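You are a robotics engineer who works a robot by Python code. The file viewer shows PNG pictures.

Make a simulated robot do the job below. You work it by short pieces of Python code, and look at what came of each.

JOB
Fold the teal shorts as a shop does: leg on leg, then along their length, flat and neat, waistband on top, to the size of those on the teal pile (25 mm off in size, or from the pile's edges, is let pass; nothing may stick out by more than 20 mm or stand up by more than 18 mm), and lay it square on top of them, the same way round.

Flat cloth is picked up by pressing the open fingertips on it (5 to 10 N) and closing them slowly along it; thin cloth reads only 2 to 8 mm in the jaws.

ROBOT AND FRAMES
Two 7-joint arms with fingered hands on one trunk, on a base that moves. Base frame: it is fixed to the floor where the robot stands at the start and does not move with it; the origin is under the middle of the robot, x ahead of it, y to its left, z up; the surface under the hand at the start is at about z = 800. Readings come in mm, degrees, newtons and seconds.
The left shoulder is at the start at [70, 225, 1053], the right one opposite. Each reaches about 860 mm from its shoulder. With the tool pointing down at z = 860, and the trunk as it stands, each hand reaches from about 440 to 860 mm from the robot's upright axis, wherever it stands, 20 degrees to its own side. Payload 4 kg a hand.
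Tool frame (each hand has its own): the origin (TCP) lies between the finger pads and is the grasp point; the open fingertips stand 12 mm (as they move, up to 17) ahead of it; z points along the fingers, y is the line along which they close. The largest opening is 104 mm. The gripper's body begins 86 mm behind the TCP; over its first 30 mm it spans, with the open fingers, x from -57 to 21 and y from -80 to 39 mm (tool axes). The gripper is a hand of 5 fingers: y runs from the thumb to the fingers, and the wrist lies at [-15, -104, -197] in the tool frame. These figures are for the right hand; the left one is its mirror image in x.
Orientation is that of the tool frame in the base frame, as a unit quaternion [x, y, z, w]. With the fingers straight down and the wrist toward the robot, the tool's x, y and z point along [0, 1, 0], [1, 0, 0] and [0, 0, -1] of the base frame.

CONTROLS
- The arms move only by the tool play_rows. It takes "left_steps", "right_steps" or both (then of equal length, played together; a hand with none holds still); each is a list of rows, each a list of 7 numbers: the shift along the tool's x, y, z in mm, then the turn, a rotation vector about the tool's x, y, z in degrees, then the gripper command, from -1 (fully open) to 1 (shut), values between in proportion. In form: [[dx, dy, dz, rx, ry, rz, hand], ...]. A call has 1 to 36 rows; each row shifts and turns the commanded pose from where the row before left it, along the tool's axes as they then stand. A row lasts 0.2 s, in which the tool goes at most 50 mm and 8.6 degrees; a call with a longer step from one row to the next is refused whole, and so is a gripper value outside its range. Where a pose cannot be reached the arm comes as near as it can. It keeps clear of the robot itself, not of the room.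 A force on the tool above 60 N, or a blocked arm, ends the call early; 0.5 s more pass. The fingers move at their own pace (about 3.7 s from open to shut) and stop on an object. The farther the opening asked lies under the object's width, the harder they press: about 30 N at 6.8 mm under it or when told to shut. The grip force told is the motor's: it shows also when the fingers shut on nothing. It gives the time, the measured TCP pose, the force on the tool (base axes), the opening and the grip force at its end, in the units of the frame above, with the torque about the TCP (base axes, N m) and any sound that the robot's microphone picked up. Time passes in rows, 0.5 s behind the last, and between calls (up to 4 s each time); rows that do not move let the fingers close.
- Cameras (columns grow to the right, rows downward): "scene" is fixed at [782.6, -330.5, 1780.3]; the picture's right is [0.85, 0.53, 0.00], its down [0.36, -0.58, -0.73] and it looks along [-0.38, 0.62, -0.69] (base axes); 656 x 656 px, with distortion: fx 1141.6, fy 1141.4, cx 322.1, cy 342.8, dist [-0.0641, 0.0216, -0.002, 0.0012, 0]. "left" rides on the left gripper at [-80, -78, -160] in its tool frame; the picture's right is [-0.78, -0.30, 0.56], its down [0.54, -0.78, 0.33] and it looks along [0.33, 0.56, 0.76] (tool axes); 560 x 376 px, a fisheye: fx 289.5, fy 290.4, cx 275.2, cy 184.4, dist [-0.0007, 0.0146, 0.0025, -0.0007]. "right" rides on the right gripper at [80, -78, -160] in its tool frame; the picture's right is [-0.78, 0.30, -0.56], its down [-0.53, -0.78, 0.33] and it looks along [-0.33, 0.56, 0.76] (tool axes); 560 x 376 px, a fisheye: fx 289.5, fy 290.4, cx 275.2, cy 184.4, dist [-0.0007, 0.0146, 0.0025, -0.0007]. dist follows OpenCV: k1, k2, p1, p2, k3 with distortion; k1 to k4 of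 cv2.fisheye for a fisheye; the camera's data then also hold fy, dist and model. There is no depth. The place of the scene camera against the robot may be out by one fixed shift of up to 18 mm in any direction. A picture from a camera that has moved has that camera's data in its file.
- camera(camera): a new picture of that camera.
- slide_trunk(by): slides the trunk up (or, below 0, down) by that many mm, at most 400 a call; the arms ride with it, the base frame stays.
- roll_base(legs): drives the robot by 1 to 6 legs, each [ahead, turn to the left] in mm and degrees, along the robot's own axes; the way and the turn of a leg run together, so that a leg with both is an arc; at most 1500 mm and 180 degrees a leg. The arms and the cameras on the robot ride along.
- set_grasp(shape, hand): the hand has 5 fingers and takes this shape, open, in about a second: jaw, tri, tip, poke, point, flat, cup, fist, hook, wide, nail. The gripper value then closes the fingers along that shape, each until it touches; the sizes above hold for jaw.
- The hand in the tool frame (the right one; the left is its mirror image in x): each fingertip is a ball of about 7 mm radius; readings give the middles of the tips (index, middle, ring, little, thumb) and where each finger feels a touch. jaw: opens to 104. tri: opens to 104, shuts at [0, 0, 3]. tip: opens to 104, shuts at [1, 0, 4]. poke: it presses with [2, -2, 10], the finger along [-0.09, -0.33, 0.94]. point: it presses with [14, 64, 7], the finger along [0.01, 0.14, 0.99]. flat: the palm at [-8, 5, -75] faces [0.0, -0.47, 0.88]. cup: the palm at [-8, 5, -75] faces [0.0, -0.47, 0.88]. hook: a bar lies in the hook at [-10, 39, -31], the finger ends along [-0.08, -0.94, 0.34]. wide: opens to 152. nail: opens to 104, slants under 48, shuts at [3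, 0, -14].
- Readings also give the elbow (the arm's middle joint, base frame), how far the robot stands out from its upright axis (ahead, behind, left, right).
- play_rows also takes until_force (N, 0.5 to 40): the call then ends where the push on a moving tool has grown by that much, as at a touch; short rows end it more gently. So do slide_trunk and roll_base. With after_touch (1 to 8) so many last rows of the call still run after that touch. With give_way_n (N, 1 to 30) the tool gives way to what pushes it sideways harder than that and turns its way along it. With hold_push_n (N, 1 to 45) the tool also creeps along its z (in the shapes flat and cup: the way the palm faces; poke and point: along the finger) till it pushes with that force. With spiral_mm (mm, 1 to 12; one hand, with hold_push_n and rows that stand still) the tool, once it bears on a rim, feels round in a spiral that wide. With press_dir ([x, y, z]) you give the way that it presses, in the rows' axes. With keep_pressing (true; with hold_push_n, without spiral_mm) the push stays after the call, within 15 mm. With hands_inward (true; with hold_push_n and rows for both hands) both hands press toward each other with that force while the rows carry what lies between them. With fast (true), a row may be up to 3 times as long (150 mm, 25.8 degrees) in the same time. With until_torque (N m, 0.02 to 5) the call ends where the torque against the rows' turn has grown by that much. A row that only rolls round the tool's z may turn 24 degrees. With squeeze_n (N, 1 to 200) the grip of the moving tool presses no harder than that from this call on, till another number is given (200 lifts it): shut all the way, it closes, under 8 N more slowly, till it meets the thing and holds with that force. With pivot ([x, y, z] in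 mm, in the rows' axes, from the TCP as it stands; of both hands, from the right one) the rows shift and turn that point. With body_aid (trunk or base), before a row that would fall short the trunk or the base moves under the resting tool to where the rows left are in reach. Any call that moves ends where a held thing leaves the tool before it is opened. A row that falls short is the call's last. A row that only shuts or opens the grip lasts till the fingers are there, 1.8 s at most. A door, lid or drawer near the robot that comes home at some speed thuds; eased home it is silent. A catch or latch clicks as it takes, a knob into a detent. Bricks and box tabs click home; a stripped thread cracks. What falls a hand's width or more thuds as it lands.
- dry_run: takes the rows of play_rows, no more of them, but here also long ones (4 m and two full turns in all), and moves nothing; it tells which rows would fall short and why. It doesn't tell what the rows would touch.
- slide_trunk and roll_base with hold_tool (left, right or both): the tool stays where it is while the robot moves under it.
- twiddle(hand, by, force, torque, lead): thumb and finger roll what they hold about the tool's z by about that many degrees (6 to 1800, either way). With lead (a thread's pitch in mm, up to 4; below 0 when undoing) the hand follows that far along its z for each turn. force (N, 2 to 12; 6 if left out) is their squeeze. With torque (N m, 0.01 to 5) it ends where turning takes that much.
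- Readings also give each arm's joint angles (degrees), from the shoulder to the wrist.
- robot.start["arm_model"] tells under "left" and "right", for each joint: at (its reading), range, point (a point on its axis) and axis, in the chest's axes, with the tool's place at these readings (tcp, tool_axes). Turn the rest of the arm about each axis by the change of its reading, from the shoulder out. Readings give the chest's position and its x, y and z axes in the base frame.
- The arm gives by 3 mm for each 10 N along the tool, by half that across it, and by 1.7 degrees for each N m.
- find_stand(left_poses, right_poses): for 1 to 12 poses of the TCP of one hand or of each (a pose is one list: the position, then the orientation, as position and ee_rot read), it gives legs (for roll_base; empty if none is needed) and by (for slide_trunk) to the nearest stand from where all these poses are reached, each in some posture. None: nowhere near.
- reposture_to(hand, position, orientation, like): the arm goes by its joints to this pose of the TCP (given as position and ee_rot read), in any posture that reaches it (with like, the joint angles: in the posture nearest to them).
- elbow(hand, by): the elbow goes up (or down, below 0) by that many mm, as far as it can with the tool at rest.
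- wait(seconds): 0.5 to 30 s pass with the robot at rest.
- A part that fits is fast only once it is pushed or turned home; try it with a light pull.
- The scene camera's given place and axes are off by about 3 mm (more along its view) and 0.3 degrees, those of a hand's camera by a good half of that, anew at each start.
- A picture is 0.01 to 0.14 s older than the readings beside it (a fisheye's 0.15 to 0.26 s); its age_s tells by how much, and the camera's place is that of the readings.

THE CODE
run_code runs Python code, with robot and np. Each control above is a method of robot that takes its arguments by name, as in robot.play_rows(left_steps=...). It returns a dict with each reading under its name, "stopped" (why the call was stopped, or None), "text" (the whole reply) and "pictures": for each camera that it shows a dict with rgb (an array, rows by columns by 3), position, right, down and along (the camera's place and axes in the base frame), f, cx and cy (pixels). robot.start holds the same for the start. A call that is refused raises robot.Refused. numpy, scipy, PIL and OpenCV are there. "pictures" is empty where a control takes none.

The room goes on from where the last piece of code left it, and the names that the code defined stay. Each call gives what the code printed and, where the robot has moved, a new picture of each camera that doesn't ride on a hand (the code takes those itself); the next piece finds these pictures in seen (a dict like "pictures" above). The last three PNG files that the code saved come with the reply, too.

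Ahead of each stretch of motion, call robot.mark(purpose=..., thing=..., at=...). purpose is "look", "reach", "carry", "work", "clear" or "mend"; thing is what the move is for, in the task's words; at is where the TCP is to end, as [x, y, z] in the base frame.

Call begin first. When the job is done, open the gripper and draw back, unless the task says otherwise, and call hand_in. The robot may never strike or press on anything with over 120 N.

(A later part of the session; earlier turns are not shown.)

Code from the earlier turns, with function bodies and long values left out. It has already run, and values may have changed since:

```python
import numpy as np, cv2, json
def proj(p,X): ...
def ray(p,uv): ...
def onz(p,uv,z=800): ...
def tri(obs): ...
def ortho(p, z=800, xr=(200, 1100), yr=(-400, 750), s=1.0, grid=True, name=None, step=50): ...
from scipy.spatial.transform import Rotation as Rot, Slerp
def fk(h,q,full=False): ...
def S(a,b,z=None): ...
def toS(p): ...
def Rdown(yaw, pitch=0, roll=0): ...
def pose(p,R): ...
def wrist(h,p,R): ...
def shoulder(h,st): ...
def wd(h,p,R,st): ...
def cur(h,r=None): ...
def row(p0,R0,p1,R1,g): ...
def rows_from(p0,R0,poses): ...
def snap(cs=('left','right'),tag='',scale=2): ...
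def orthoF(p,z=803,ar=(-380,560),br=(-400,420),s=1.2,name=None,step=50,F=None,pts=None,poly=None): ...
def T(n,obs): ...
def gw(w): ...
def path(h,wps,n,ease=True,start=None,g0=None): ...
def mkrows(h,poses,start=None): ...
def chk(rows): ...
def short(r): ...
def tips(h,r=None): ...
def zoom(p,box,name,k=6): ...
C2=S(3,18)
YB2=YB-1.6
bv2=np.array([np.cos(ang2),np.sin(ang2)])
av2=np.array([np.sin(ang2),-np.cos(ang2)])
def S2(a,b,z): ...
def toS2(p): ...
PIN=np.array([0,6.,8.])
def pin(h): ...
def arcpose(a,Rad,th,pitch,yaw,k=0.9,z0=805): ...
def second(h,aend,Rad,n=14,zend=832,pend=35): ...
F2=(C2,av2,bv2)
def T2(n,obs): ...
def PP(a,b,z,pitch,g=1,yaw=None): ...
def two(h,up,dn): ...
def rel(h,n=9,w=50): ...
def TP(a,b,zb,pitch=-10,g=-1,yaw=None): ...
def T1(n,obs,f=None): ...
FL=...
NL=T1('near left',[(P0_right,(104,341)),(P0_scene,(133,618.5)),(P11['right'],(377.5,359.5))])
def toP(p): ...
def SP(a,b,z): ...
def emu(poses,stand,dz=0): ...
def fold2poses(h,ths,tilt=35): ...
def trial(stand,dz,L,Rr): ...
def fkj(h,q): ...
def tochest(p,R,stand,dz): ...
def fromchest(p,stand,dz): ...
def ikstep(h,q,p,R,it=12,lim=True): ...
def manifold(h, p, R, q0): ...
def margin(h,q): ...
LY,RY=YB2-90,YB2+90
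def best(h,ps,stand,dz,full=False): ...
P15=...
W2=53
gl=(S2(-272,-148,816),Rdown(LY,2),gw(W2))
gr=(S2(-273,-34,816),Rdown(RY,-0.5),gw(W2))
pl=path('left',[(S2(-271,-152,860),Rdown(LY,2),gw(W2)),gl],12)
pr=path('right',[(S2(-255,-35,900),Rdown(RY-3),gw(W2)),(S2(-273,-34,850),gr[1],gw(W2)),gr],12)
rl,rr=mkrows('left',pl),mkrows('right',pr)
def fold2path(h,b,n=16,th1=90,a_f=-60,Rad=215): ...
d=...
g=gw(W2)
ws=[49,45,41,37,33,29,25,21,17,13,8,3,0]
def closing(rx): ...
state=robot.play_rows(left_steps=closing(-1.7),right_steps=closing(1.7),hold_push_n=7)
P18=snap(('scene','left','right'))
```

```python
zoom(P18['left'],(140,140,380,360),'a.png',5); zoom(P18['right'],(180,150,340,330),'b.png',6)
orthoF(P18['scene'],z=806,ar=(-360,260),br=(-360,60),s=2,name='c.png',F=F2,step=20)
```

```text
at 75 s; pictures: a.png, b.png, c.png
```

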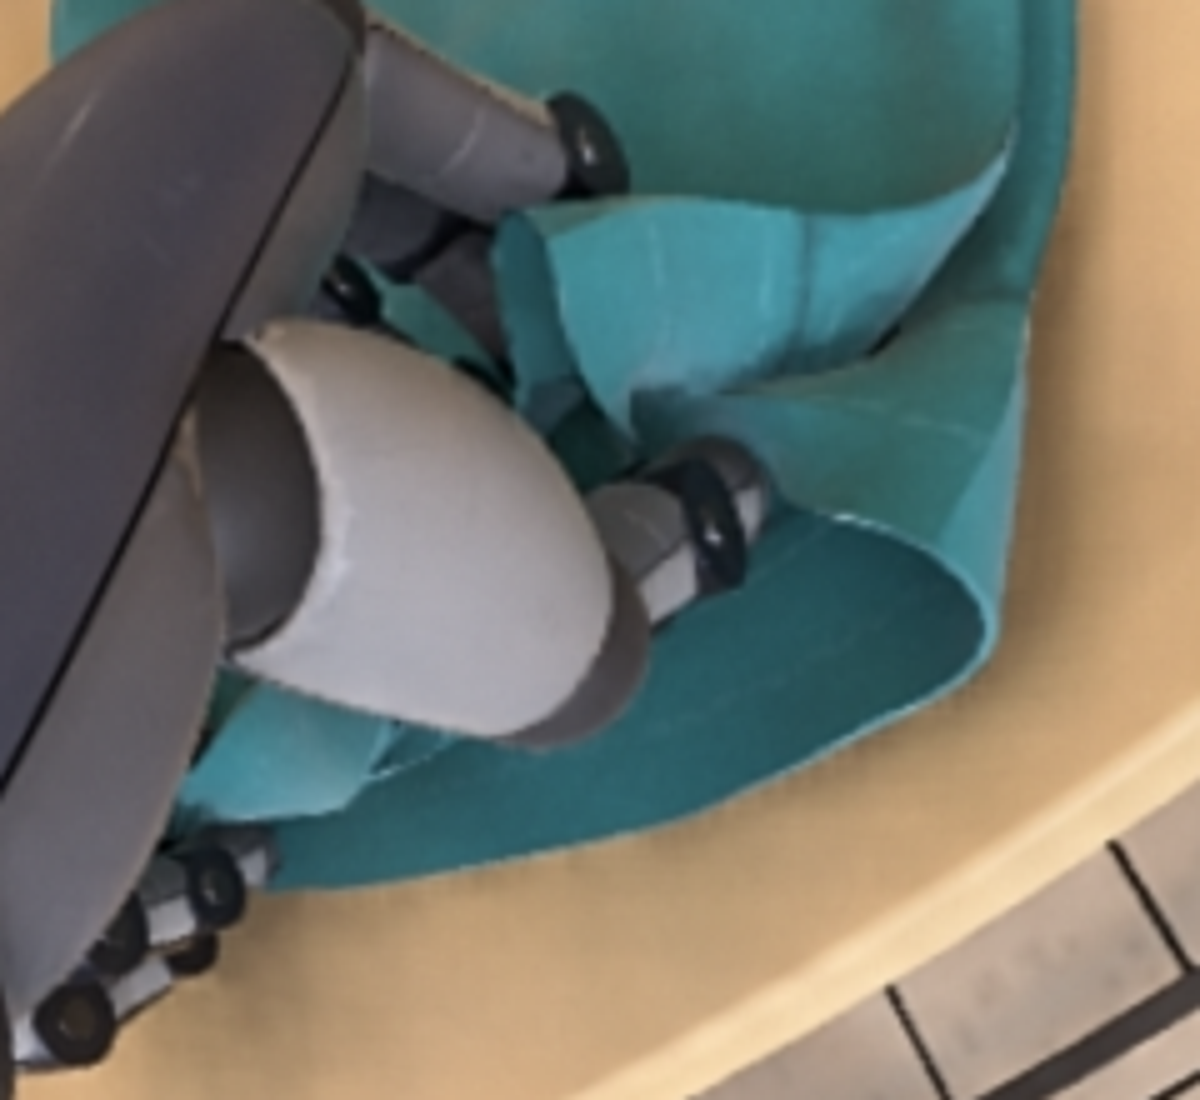

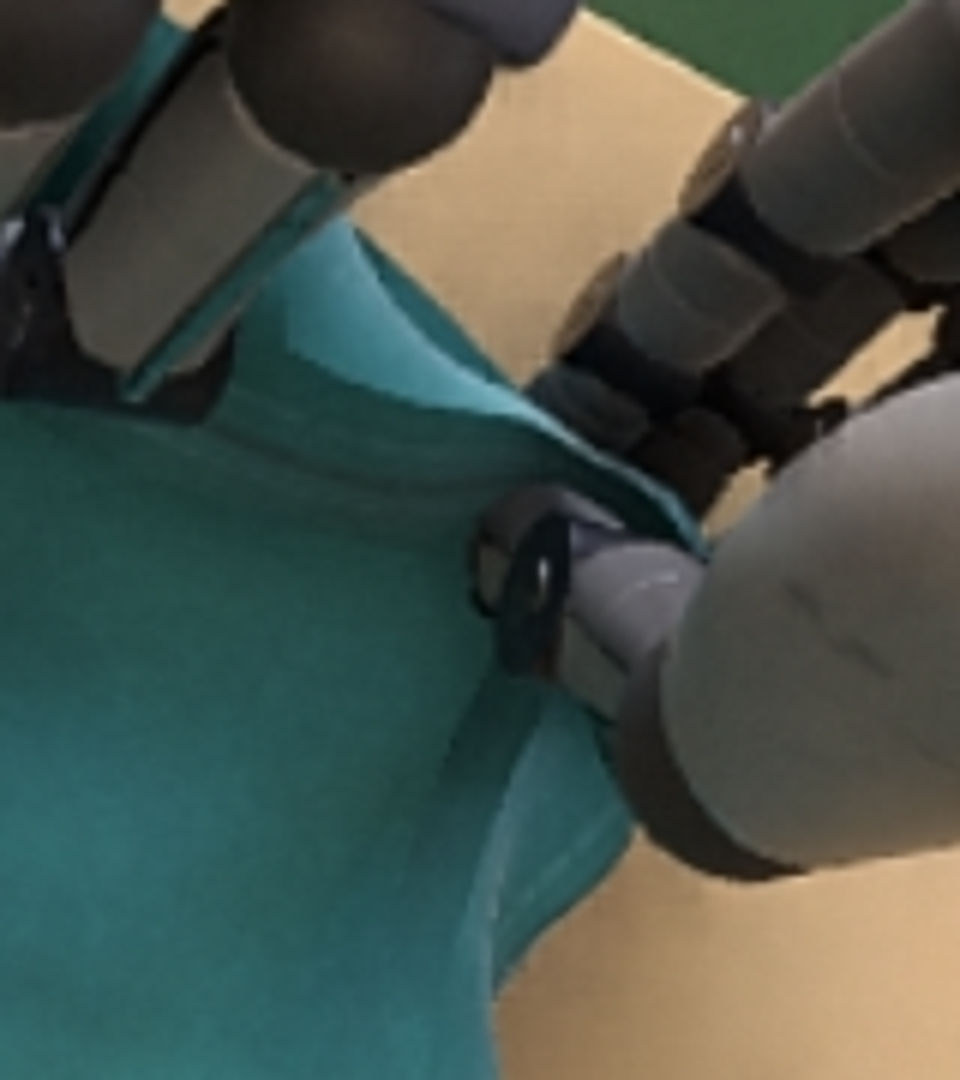

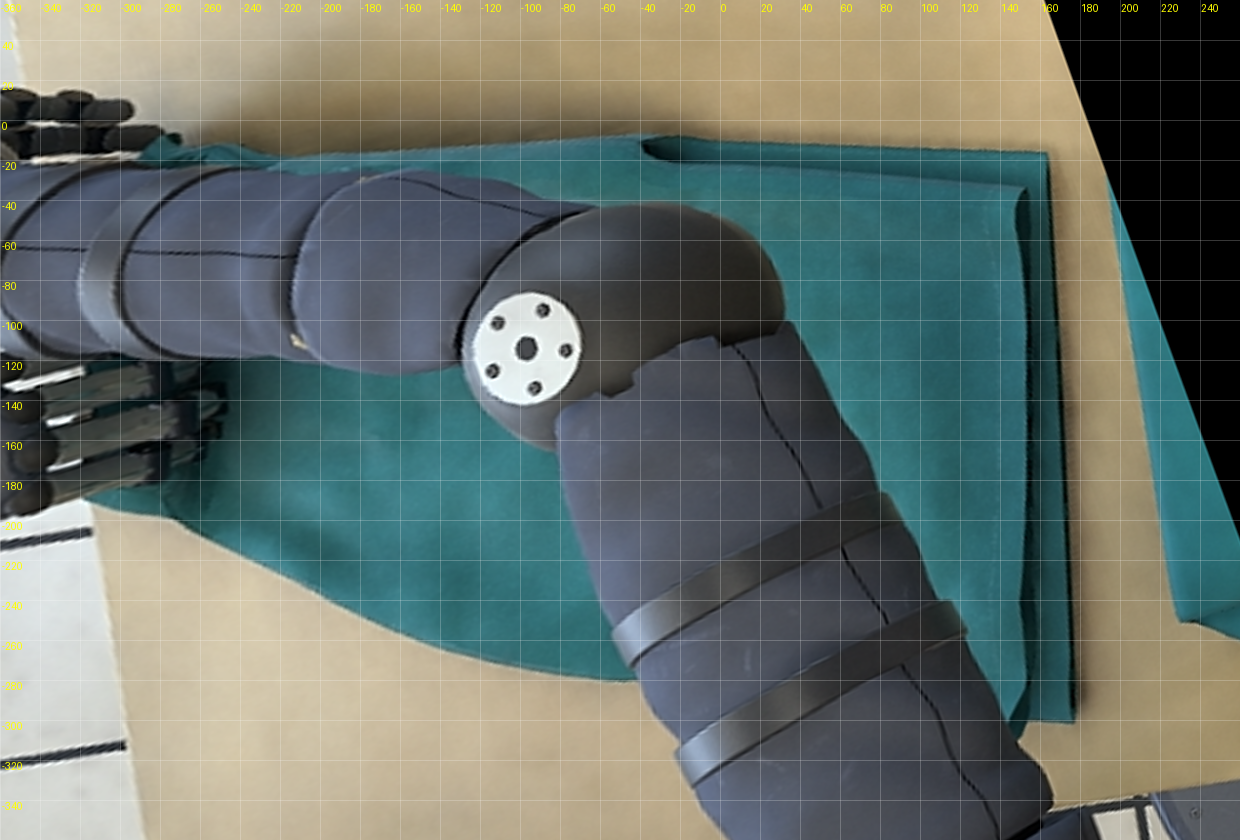

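```python
i0=onz(P15['scene'],(713/2,1296/2),802)[:2]; o0=onz(P15['scene'],(190/2,1133/2),802)[:2]
i1=onz(P18['scene'],(760/2,1267/2),802)[:2]; o1=onz(P18['scene'],(226/2,1128/2),802)[:2]
dth=np.degrees(np.arctan2(*(i1-o1)[::-1])-np.arctan2(*(i0-o0)[::-1])); print(dth,toS2(i0),toS2(o0),toS2(i1),toS2(o1))
Rz=Rot.from_euler('z',dth,degrees=True).as_matrix()[:2,:2]
C3=Rz@(C2-(i0+o0)/2)+(i1+o1)/2; av3=Rz@av2; bv3=Rz@bv2; YB3=YB2+dth; F3=(C3,av3,bv3)
def S3(a,b,z): p=C3+a*av3+b*bv3; return np.array([p[0],p[1],z])
def toS3(p): d=np.array(p[:2])-C3; return np.array([d@av3,d@bv3]).round(1)
print(toS2(C3),toS3(pin('left')),toS3(pin('right')))
aL,bL=toS3(pin('left')); aR,bR=toS3(pin('right'))
def f2pose(h,th,k=0.92,af=-5,tilt=32):
    a0,b0=(aL,bL) if h=='left' else (aR,bR); Rad=af-a0; t=np.radians(th); x=th/180
    rr=Rad*(1-(1-k)*np.sin(t)**0.7); dy=dth*min(1,th/60)
    R=Rdown(LY+dy,3.5-(tilt+3.5)*x) if h=='left' else Rdown(RY+dy,-2+(tilt+2)*x)
    return (S3(af-rr*np.cos(t),b0,806+rr*np.sin(t))-R@PIN,R,1)
def easeu(n,a=3,b=3): v=np.minimum(1,np.minimum((np.arange(n)+1)/a,(n-np.arange(n))/b)); return np.cumsum(v)/v.sum()
pl=[f2pose('left',30*x) for x in easeu(8)]; pr=[f2pose('right',30*x) for x in easeu(8)]
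rl,rr=mkrows('left',pl),mkrows('right',pr); print(chk(rl),chk(rr),np.round(rl[0],1),np.round(rr[0],1))
robot.mark(purpose="work",thing="fold the teal shorts along their length",at=[float(v) for v in pr[-1][0]])
state=robot.play_rows(left_steps=rl,right_steps=rr); print(short(state))
P19=snap(('scene','left','right'))
```

```text
2.8105663546318937 [183.4 -31.6] [ 185.  -317.6] [160. -15.] [ 175.6 -301.4]
[-24.7   7.1] [-245.5 -143. ] [-255.4  -31.6]
(np.float64(20.8), np.float64(1.0)) (np.float64(21.5), np.float64(1.0)) [ 0.2  2.2 -6.5  0.7 -0.4 -0.1  1. ] [-0.1 -2.1 -6.6 -0.3  0.3  0.2  1. ]
t=77.4 stopped=None
left: S=[-228.2 -122. ] z=924.2 toolz=[-0.02  0.04 -1.  ] yaw=-76.6 F=[0.6, -0.5, 0.0] w=7.2 gf=29.7 q=[74.9, 35.4, -53.5, 87.7, 109.4, -103.3, -61.6] el=[8.0, 666.0, 993.0]
right: S=[-225.2   -7.7] z=927.9 toolz=[-0.02  0.05 -1.  ] yaw=103.0 F=[-1.1, 0.7, 0.5] w=2.3 gf=30.1 q=[93.2, 14.4, -83.1, 77.3, 89.9, -57.9, 2.7] el=[509.0, 188.0, 1074.0]
base [25.9, 140.8, 42.2] chest z 1053.7
  left_fingertips: [[-0.9, 13.6, 4.0], [12.7, 11.4, 3.4], [28.4, 8.8, 0.9], [43.0, 8.0, -11.7], [1.6, -1.7, 0.5]]
  right_fingertips: [[6.0, 13.1, 4.7], [-10.6, 8.8, 4.2], [-28.1, 3.7, 1.4], [-42.0, 5.0, -11.4], [2.3, 2.0, -0.6]]
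  left joints allow a turn about the tool's z of: [90.0, -210.0]
  right joints allow a turn about the tool's z of: [100.0, -60.0]
at 78 s; pictures: scene, scene.png, left.png, right.png
```

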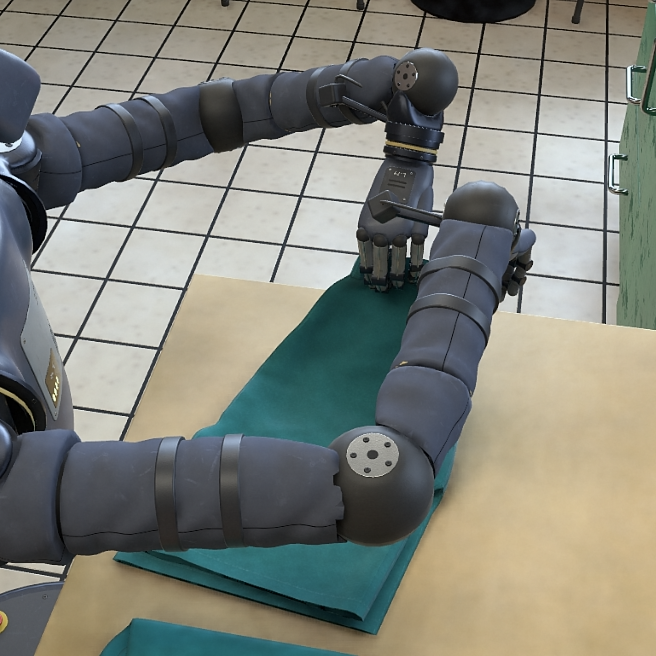

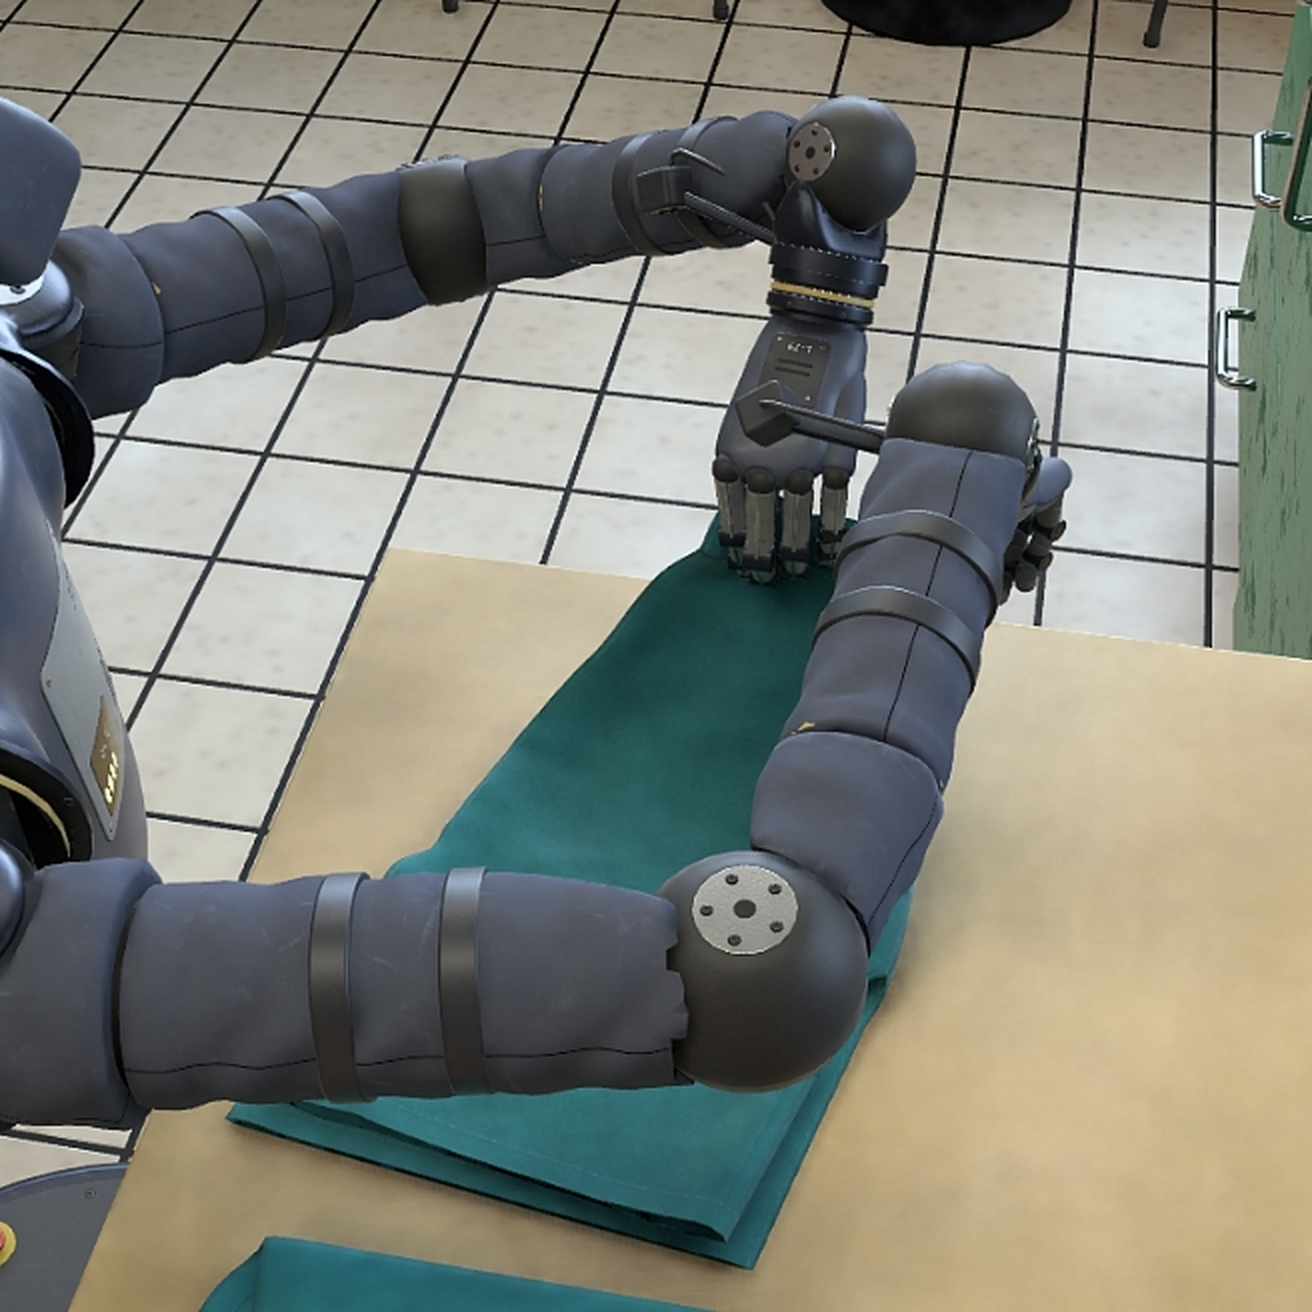

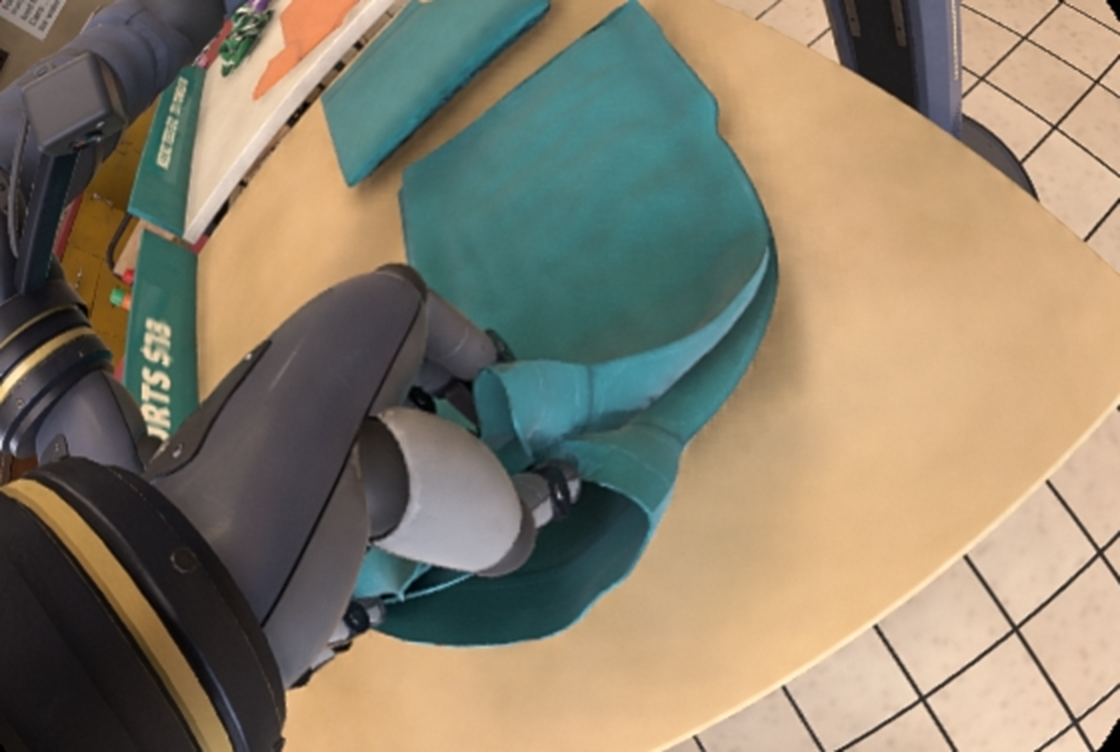

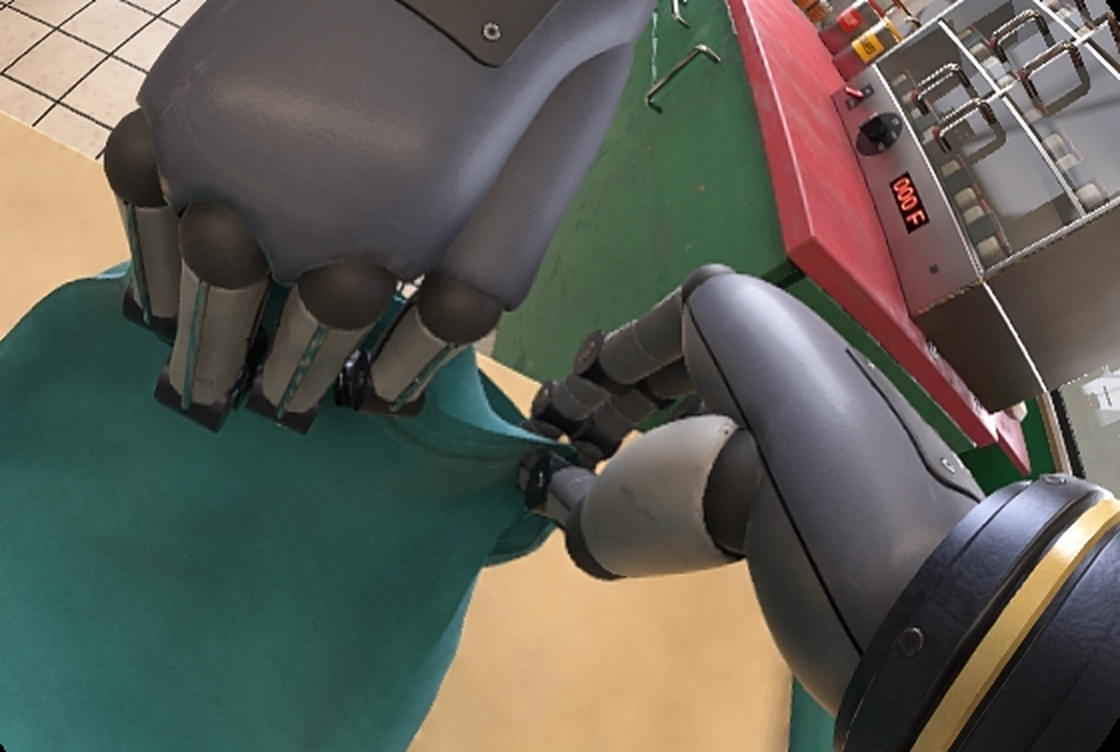

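```python
pl=[f2pose('left',30+58*x) for x in easeu(11)]; pr=[f2pose('right',30+58*x) for x in easeu(11)]
rl,rr=mkrows('left',pl),mkrows('right',pr); print(chk(rl),chk(rr))
d=robot.dry_run(left_steps=rl,right_steps=rr)['text']; print(d.split('\n')[0])
if d.startswith('every row'):
    robot.mark(purpose="work",thing="fold the teal shorts along their length",at=[float(v) for v in pr[-1][0]])
    state=robot.play_rows(left_steps=rl,right_steps=rr); print(short(state))
    P20=snap(('scene','left','right'))
x0,y0,h0=state['robot x, y, heading']
for hd in (22,15,8):
  for dz in (0,120):
    L=[(*cur('left'),1)]+[f2pose('left',t) for t in range(100,171,10)]; Rr=[(*cur('right'),1)]+[f2pose('right',t) for t in range(100,171,10)]
    print(hd,dz,trial((x0,y0,hd),dz,L,Rr))
```

```text
(np.float64(25.7), np.float64(1.3)) (np.float64(26.5), np.float64(1.3))
every row is in reach
t=80.3 stopped=None
left: S=[ -35.  -117.4] z=1034.9 toolz=[-0.06  0.23 -0.97] yaw=-74.7 F=[0.4, 0.3, -0.4] w=6.8 gf=29.8 q=[95.9, 12.3, -61.4, 92.6, 110.3, -99.2, -28.9] el=[130.0, 608.0, 1097.0]
right: S=[-25.7  -5.5] z=1041.1 toolz=[-0.06  0.25 -0.97] yaw=105.1 F=[-0.3, 1.2, 1.0] w=2.3 gf=29.9 q=[95.7, 51.4, -69.1, 109.3, 104.1, -60.8, -2.2] el=[554.0, -18.0, 1083.0]
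base [25.9, 140.8, 42.2] chest z 1054.1
  left_fingertips: [[-0.9, 13.6, 4.0], [12.7, 11.4, 3.4], [28.1, 7.3, 1.3], [43.0, 8.0, -11.7], [1.4, -3.0, 0.0]]
  right_fingertips: [[6.0, 13.1, 4.7], [-10.6, 8.8, 4.2], [-28.1, 3.7, 1.4], [-42.0, 5.0, -11.4], [2.3, 2.0, -0.6]]
  left joints allow a turn about the tool's z of: [80.0, -180.0]
  right joints allow a turn about the tool's z of: [110.0, -160.0]
22 0 every row is in reach
22 120 every row is in reach
15 0 every row is in reach
15 120 every row is in reach
8 0 every row is in reach
8 120 every row is in reach
at 81 s; pictures: scene, scene.png, left.png, right.png
```

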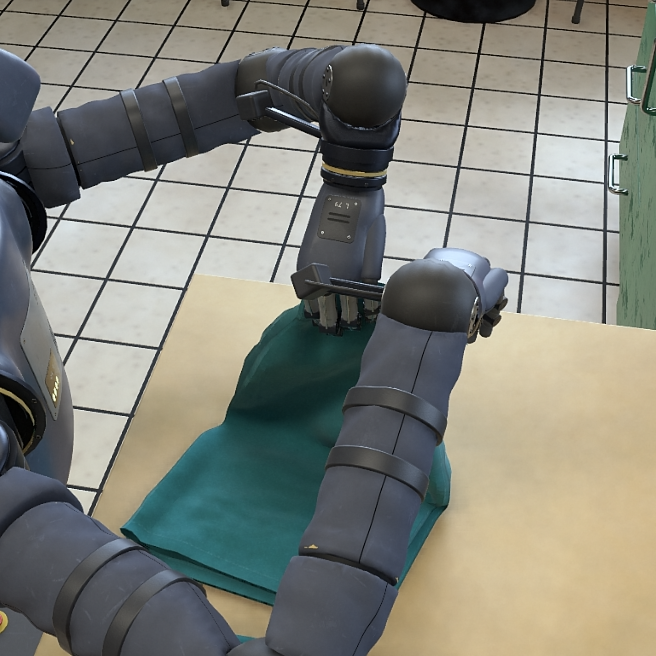

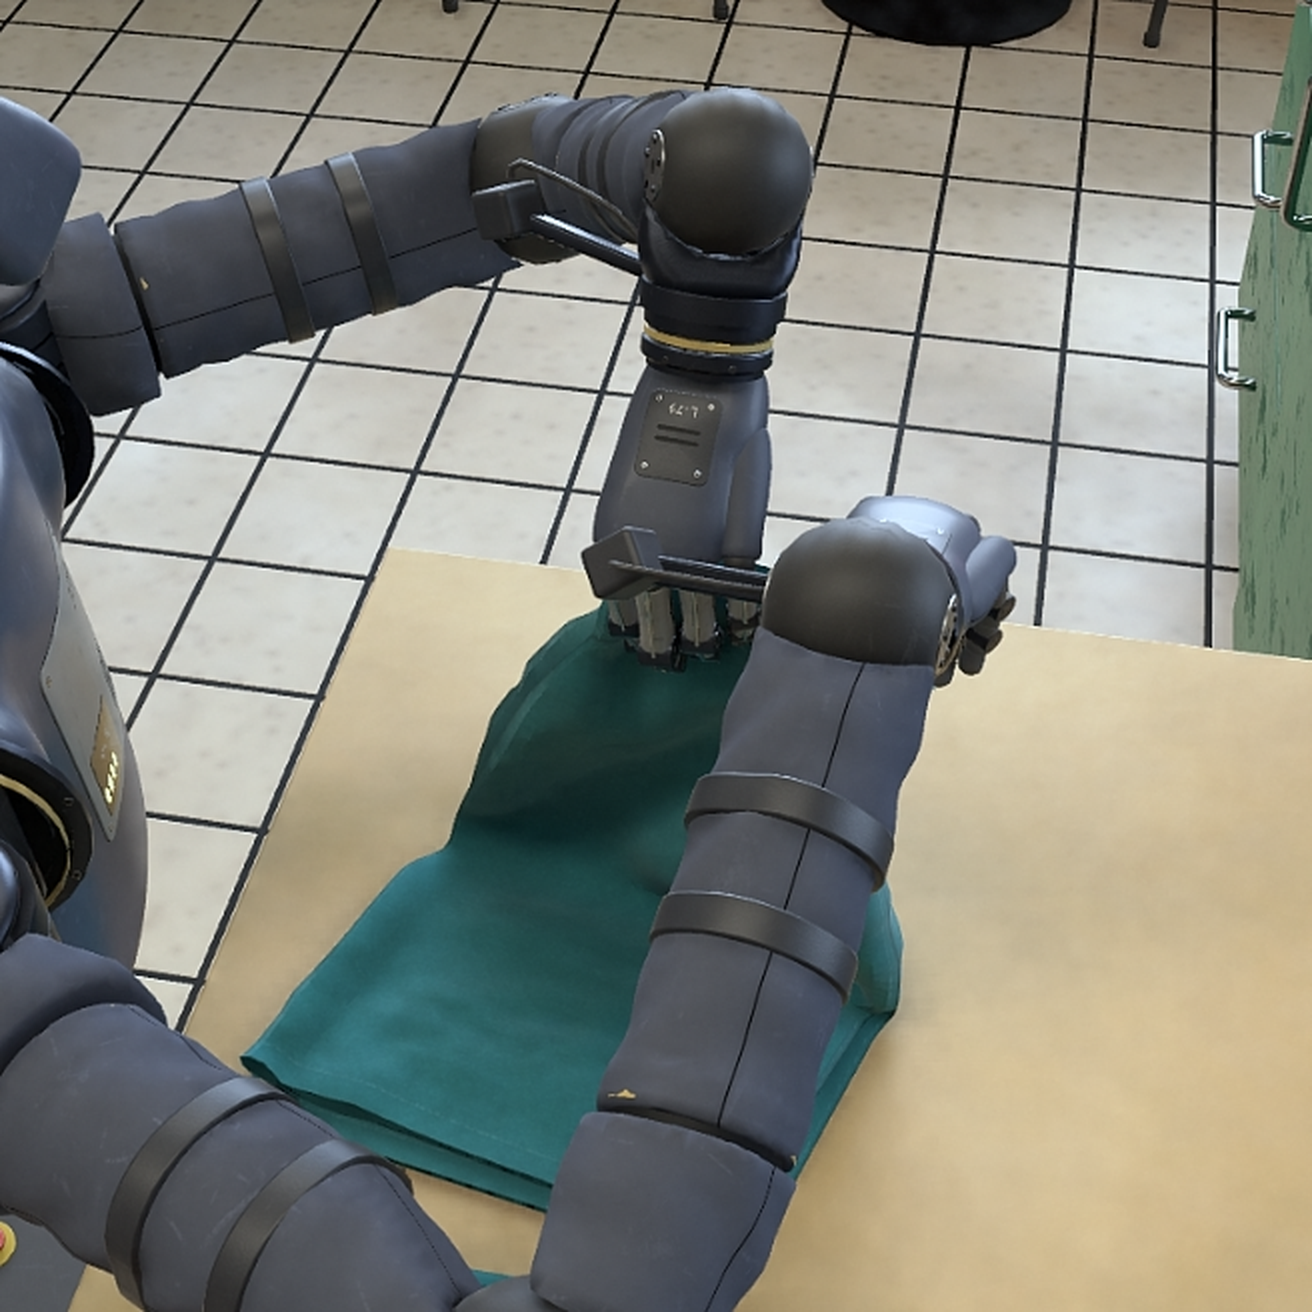

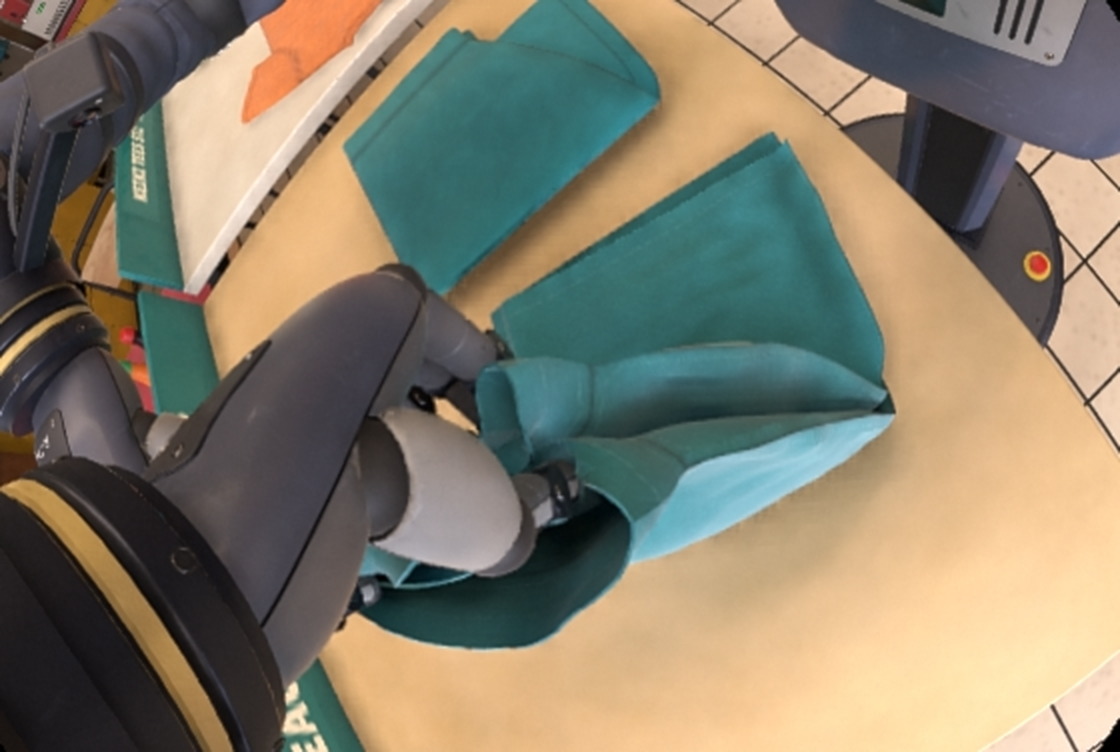

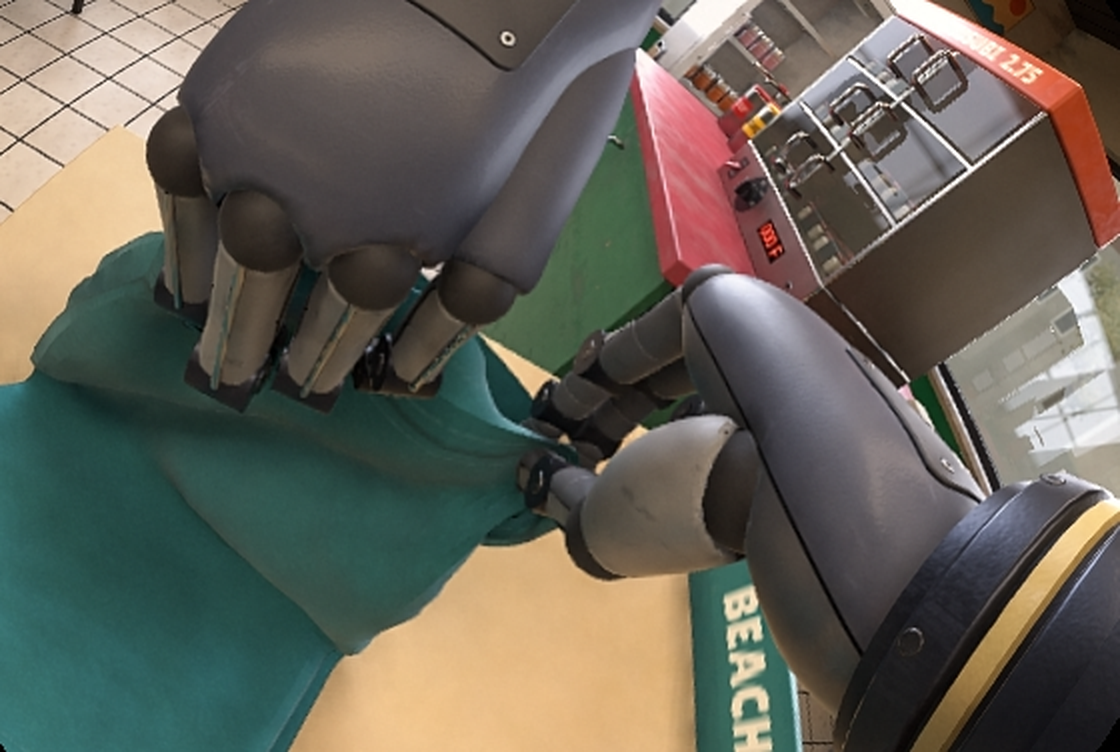

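```python
robot.mark(purpose="work",thing="fold the teal shorts along their length",at=[float(v) for v in state['right_position']])
state=robot.roll_base(legs=[[0,-26]],hold_tool='both'); print(short(state))
P21=snap(('scene','left','right'))
orthoF(P21['left'],z=804,ar=(-160,560),br=(-360,120),s=1.8,name='right.png',F=F3,step=20)
```

```text
t=85.2 stopped=None
left: S=[ -35.3 -118.1] z=1034.5 toolz=[-0.06  0.24 -0.97] yaw=-75.0 F=[1.4, -1.1, -0.1] w=6.8 gf=30.7 q=[92.8, 45.3, -53.9, 115.0, 115.7, -100.7, -12.9] el=[200.0, 656.0, 1077.0]
right: S=[-26.8  -6. ] z=1041.3 toolz=[-0.06  0.25 -0.97] yaw=105.2 F=[-1.1, -0.3, 0.6] w=2.3 gf=29.9 q=[95.7, 13.3, -70.5, 83.8, 108.5, -61.5, -17.9] el=[480.0, -24.0, 1092.0]
base [22.4, 137.5, 16.2] chest z 1053.5
  left_fingertips: [[-0.9, 13.6, 4.0], [12.7, 11.4, 3.4], [28.1, 7.3, 1.3], [43.0, 8.0, -11.7], [1.4, -3.0, 0.0]]
  right_fingertips: [[6.0, 13.1, 4.7], [-10.6, 8.8, 4.2], [-28.1, 3.7, 1.4], [-42.0, 5.0, -11.4], [2.3, 2.0, -0.6]]
at 85 s; pictures: scene, scene.png, left.png, right.png
```

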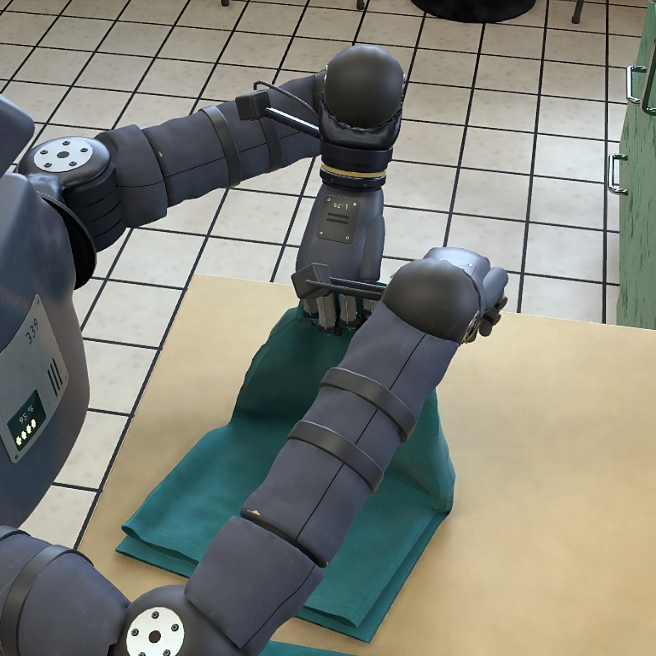

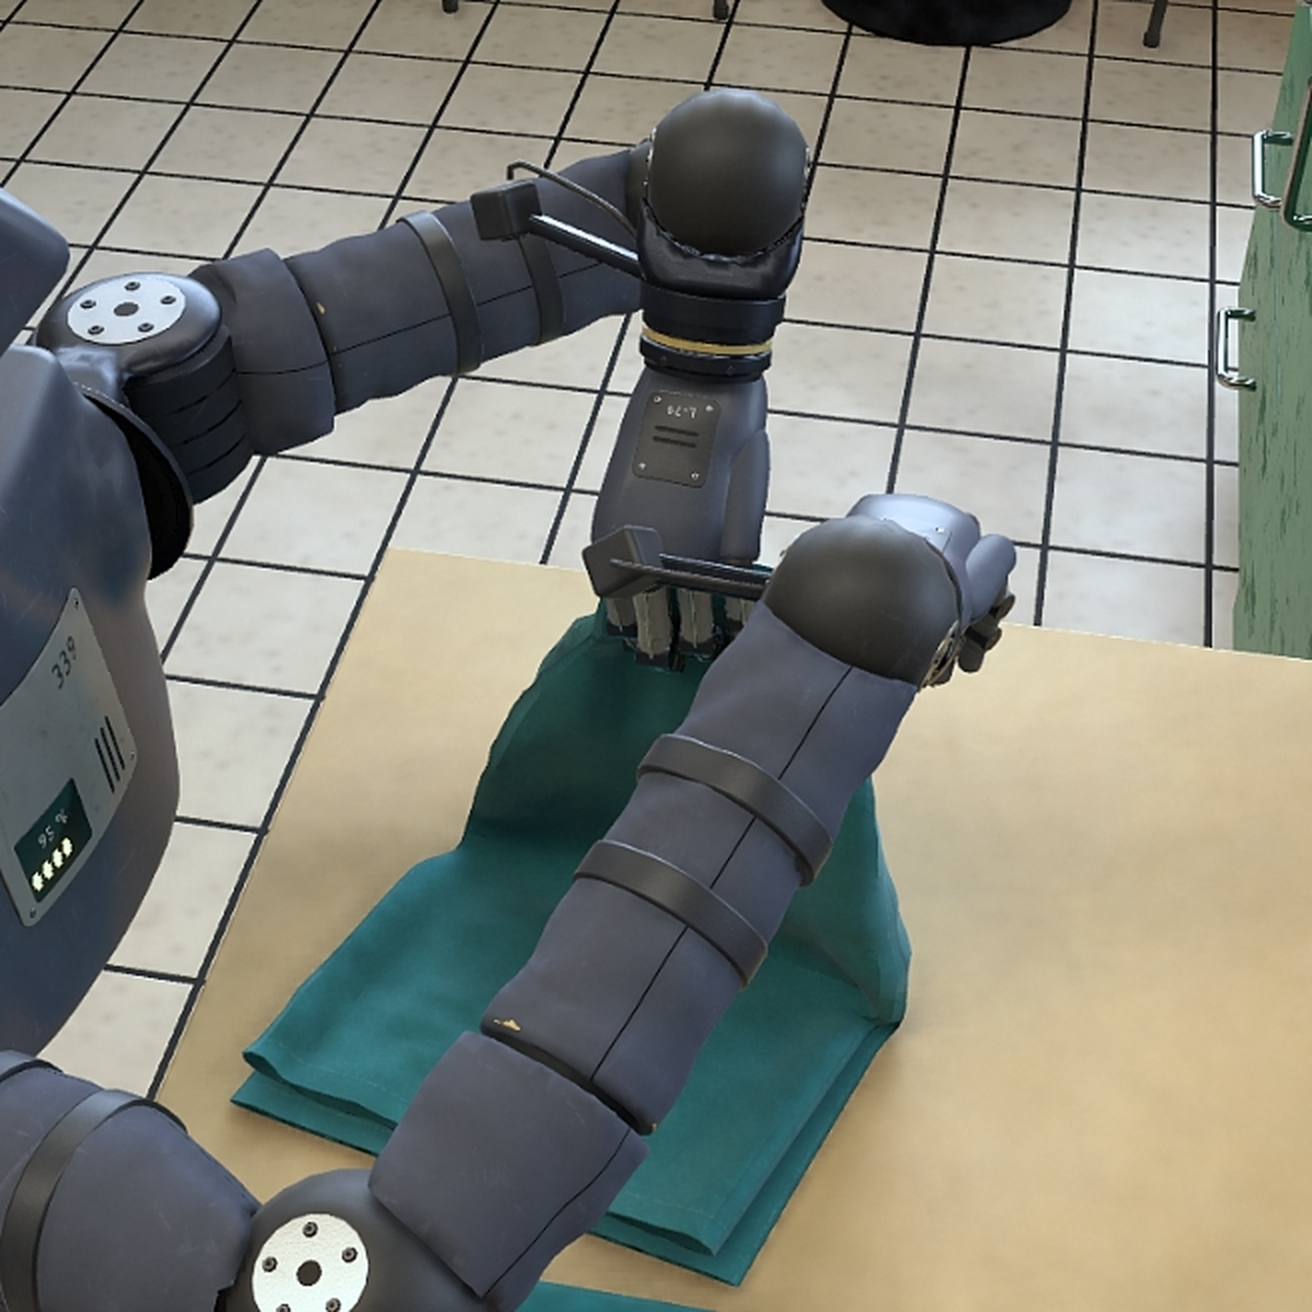

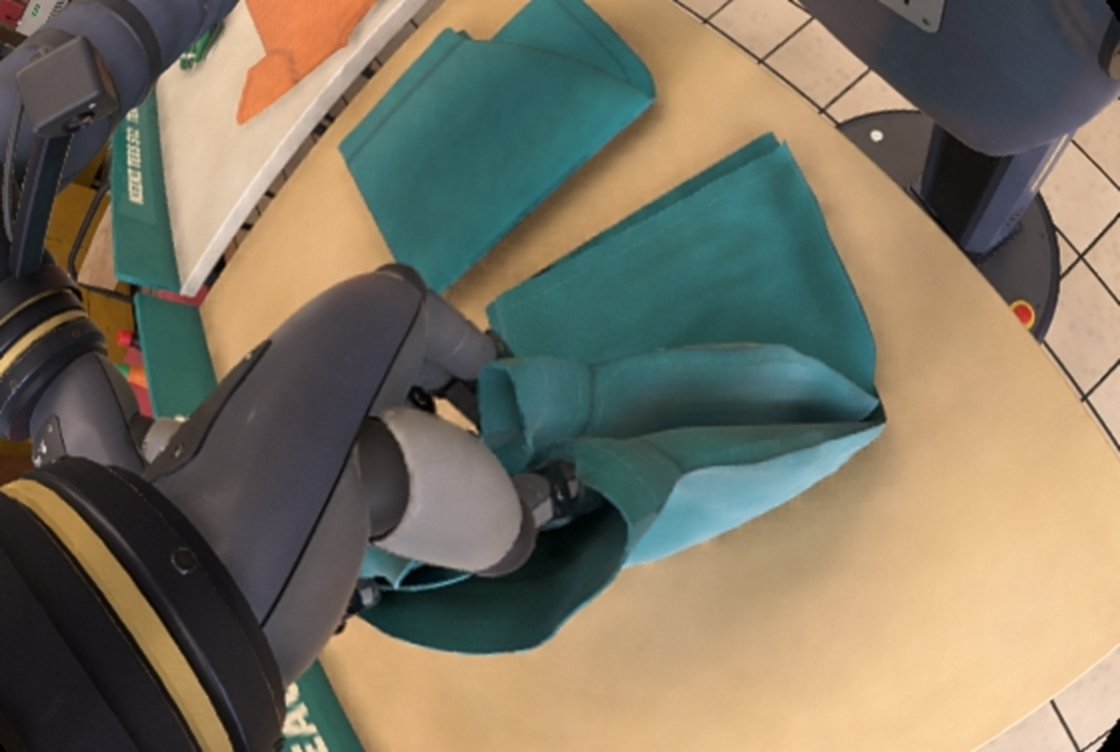

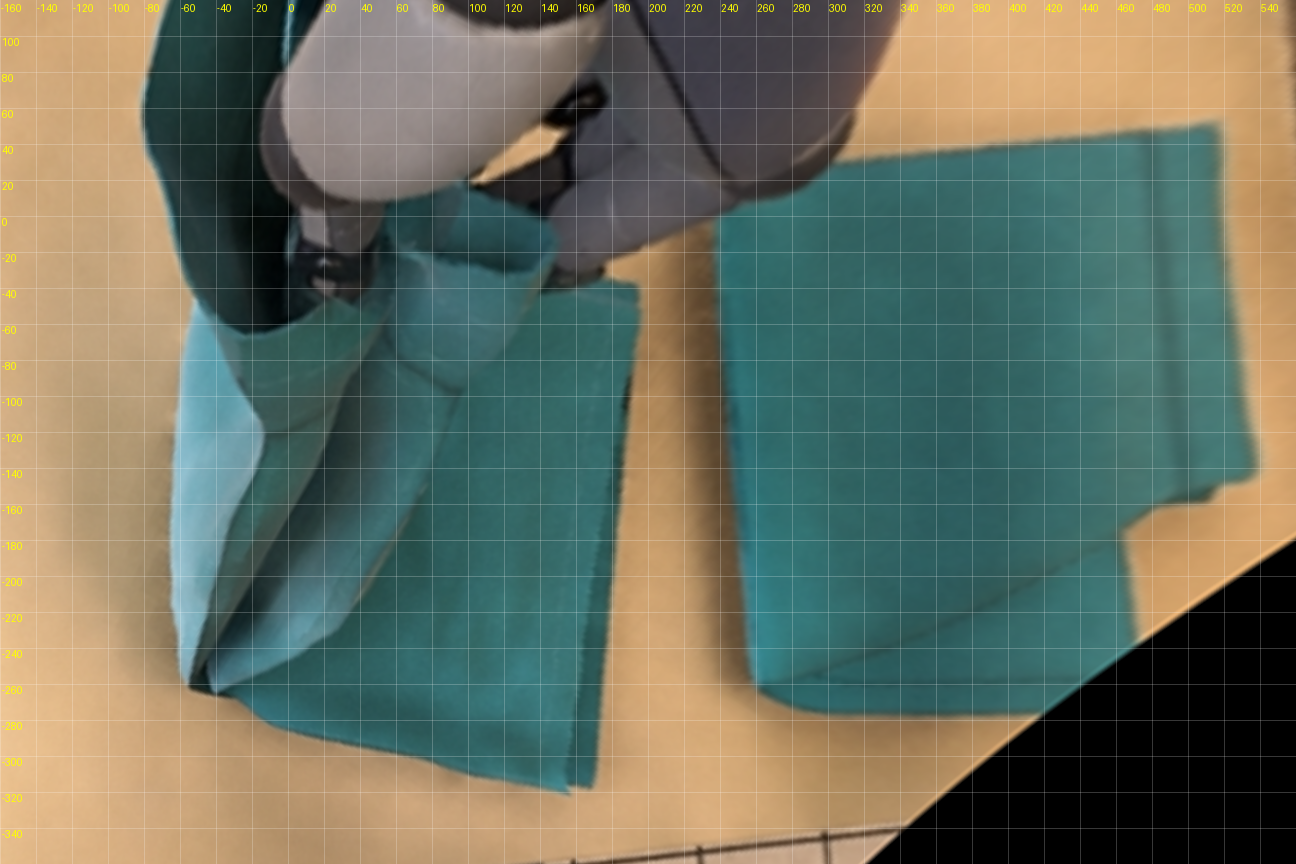

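```python
i2=onz(P21['scene'],(740/2,1285/2),802)[:2]; o2=onz(P21['scene'],(231/2,1101/2),802)[:2]
dth4=np.degrees(np.arctan2(*(i2-o2)[::-1])-np.arctan2(*(i0-o0)[::-1]))
Rz=Rot.from_euler('z',dth4,degrees=True).as_matrix()[:2,:2]
C4=Rz@(C2-(i0+o0)/2)+(i2+o2)/2; av4=Rz@av2; bv4=Rz@bv2; YB4=YB2+dth4; F4=(C4,av4,bv4)
def S4(a,b,z): p=C4+a*av4+b*bv4; return np.array([p[0],p[1],z])
def toS4(p): d=np.array(p[:2])-C4; return np.array([d@av4,d@bv4]).round(1)
print(dth4,YB4,toS2(C4),toS4(pin('left')),pin('left')[2],toS4(pin('right')),pin('right')[2],np.linalg.norm(i2-o2),toS4(FL),toS4(NL))
def f2b(h,x,aend,bend,zend=852,tilt=26):
    a0,b0=toS4(pin(h)); z0=pin(h)[2]; af=-5
    r0=np.hypot(a0-af,z0-806); t0=np.arctan2(z0-806,a0-af); r1=np.hypot(aend-af,zend-806); t1=np.arctan2(zend-806,aend-af)
    t=t0+(t1-t0)*x; r=r0+(r1-r0)*x-8*np.sin(np.pi*x); y=min(1,x*1.6)
    yaw=YB3+(YB4-YB3)*y; tl=14+(tilt-14)*x
    R=Rdown(yaw-90,-tl) if h=='left' else Rdown(yaw+90,tl)
    return (S4(af+r*np.cos(t),b0+(bend-b0)*y,806+r*np.sin(t))-R@PIN,R,1)
pl=[f2b('left',x,216,-145) for x in easeu(15,3,4)]; pr=[f2b('right',x,224,-33) for x in easeu(15,3,4)]
rl,rr=mkrows('left',pl),mkrows('right',pr); print(chk(rl),chk(rr),toP(pl[-1][0]),toP(pr[-1][0]))
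d=robot.dry_run(left_steps=rl,right_steps=rr)['text']; print(d)
```

```text
-3.07524441896896 9.02475558103104 [-8.4 20.2] [ -13.8 -158.1] 1025.2724993626243 [-26.1 -46.9] 1035.101117899389 286.1222968303898 [206.7  16. ] [ 259.7 -250.5]
(np.float64(25.0), np.float64(1.2)) (np.float64(27.1), np.float64(1.2)) [ -28.4 -162.2] [ 13.7 -56.7]
every row is in reach
left fingertips at the last pose, as now bent (base frame): [[394.0, 150.0, 852.0], [407.0, 154.0, 853.0], [422.0, 160.0, 858.0], [438.0, 156.0, 869.0], [395.0, 164.0, 863.0]]
right fingertips at the last pose, as now bent (base frame): [[499.0, 173.0, 858.0], [516.0, 171.0, 857.0], [534.0, 168.0, 858.0], [548.0, 166.0, 870.0], [505.0, 161.0, 859.0]]
at 85 s; pictures: scene
```

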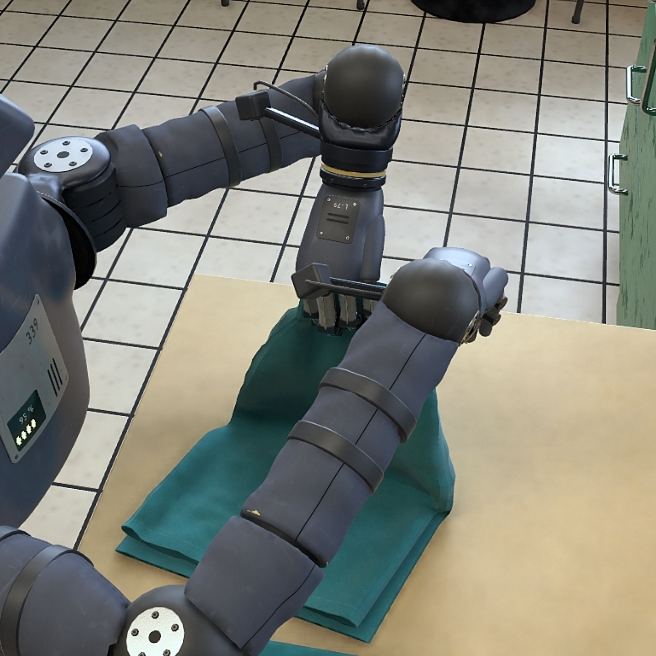

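```python
robot.mark(purpose="work",thing="fold the teal shorts along their length",at=[float(v) for v in pr[-1][0]])
state=robot.play_rows(left_steps=rl,right_steps=rr); print(short(state))
P22=snap(('scene','left','right'))
```

```text
t=88.8 stopped=None
left: S=[ 197.1 -123.3] z=862.0 toolz=[-0.07  0.43 -0.9 ] yaw=-81.0 F=[2.2, -2.5, 0.0] w=6.8 gf=29.8 q=[86.8, 4.6, -81.3, 103.0, 88.5, -87.7, 0.7] el=[344.0, 472.0, 1037.0]
right: S=[225.  -14.1] z=856.9 toolz=[-0.07  0.43 -0.9 ] yaw=99.1 F=[0.3, 0.8, 3.6] w=2.3 gf=30.6 q=[58.4, 59.4, -61.9, 109.3, 121.7, -48.6, -54.0] el=[385.0, -278.0, 965.0]
base [22.4, 137.5, 16.3] chest z 1053.1
  left_fingertips: [[-0.9, 13.6, 4.0], [12.6, 11.8, 2.2], [28.1, 7.3, 1.3], [43.0, 8.0, -11.7], [1.4, -3.0, 0.0]]
  right_fingertips: [[6.0, 13.1, 4.7], [-10.6, 8.8, 4.2], [-28.1, 3.7, 1.4], [-42.0, 5.0, -11.4], [2.3, 2.0, -0.6]]
  left joints allow a turn about the tool's z of: [90.0, -110.0]
  right joints allow a turn about the tool's z of: [30.0, -150.0]
at 89 s; pictures: scene, scene.png, left.png, right.png
```

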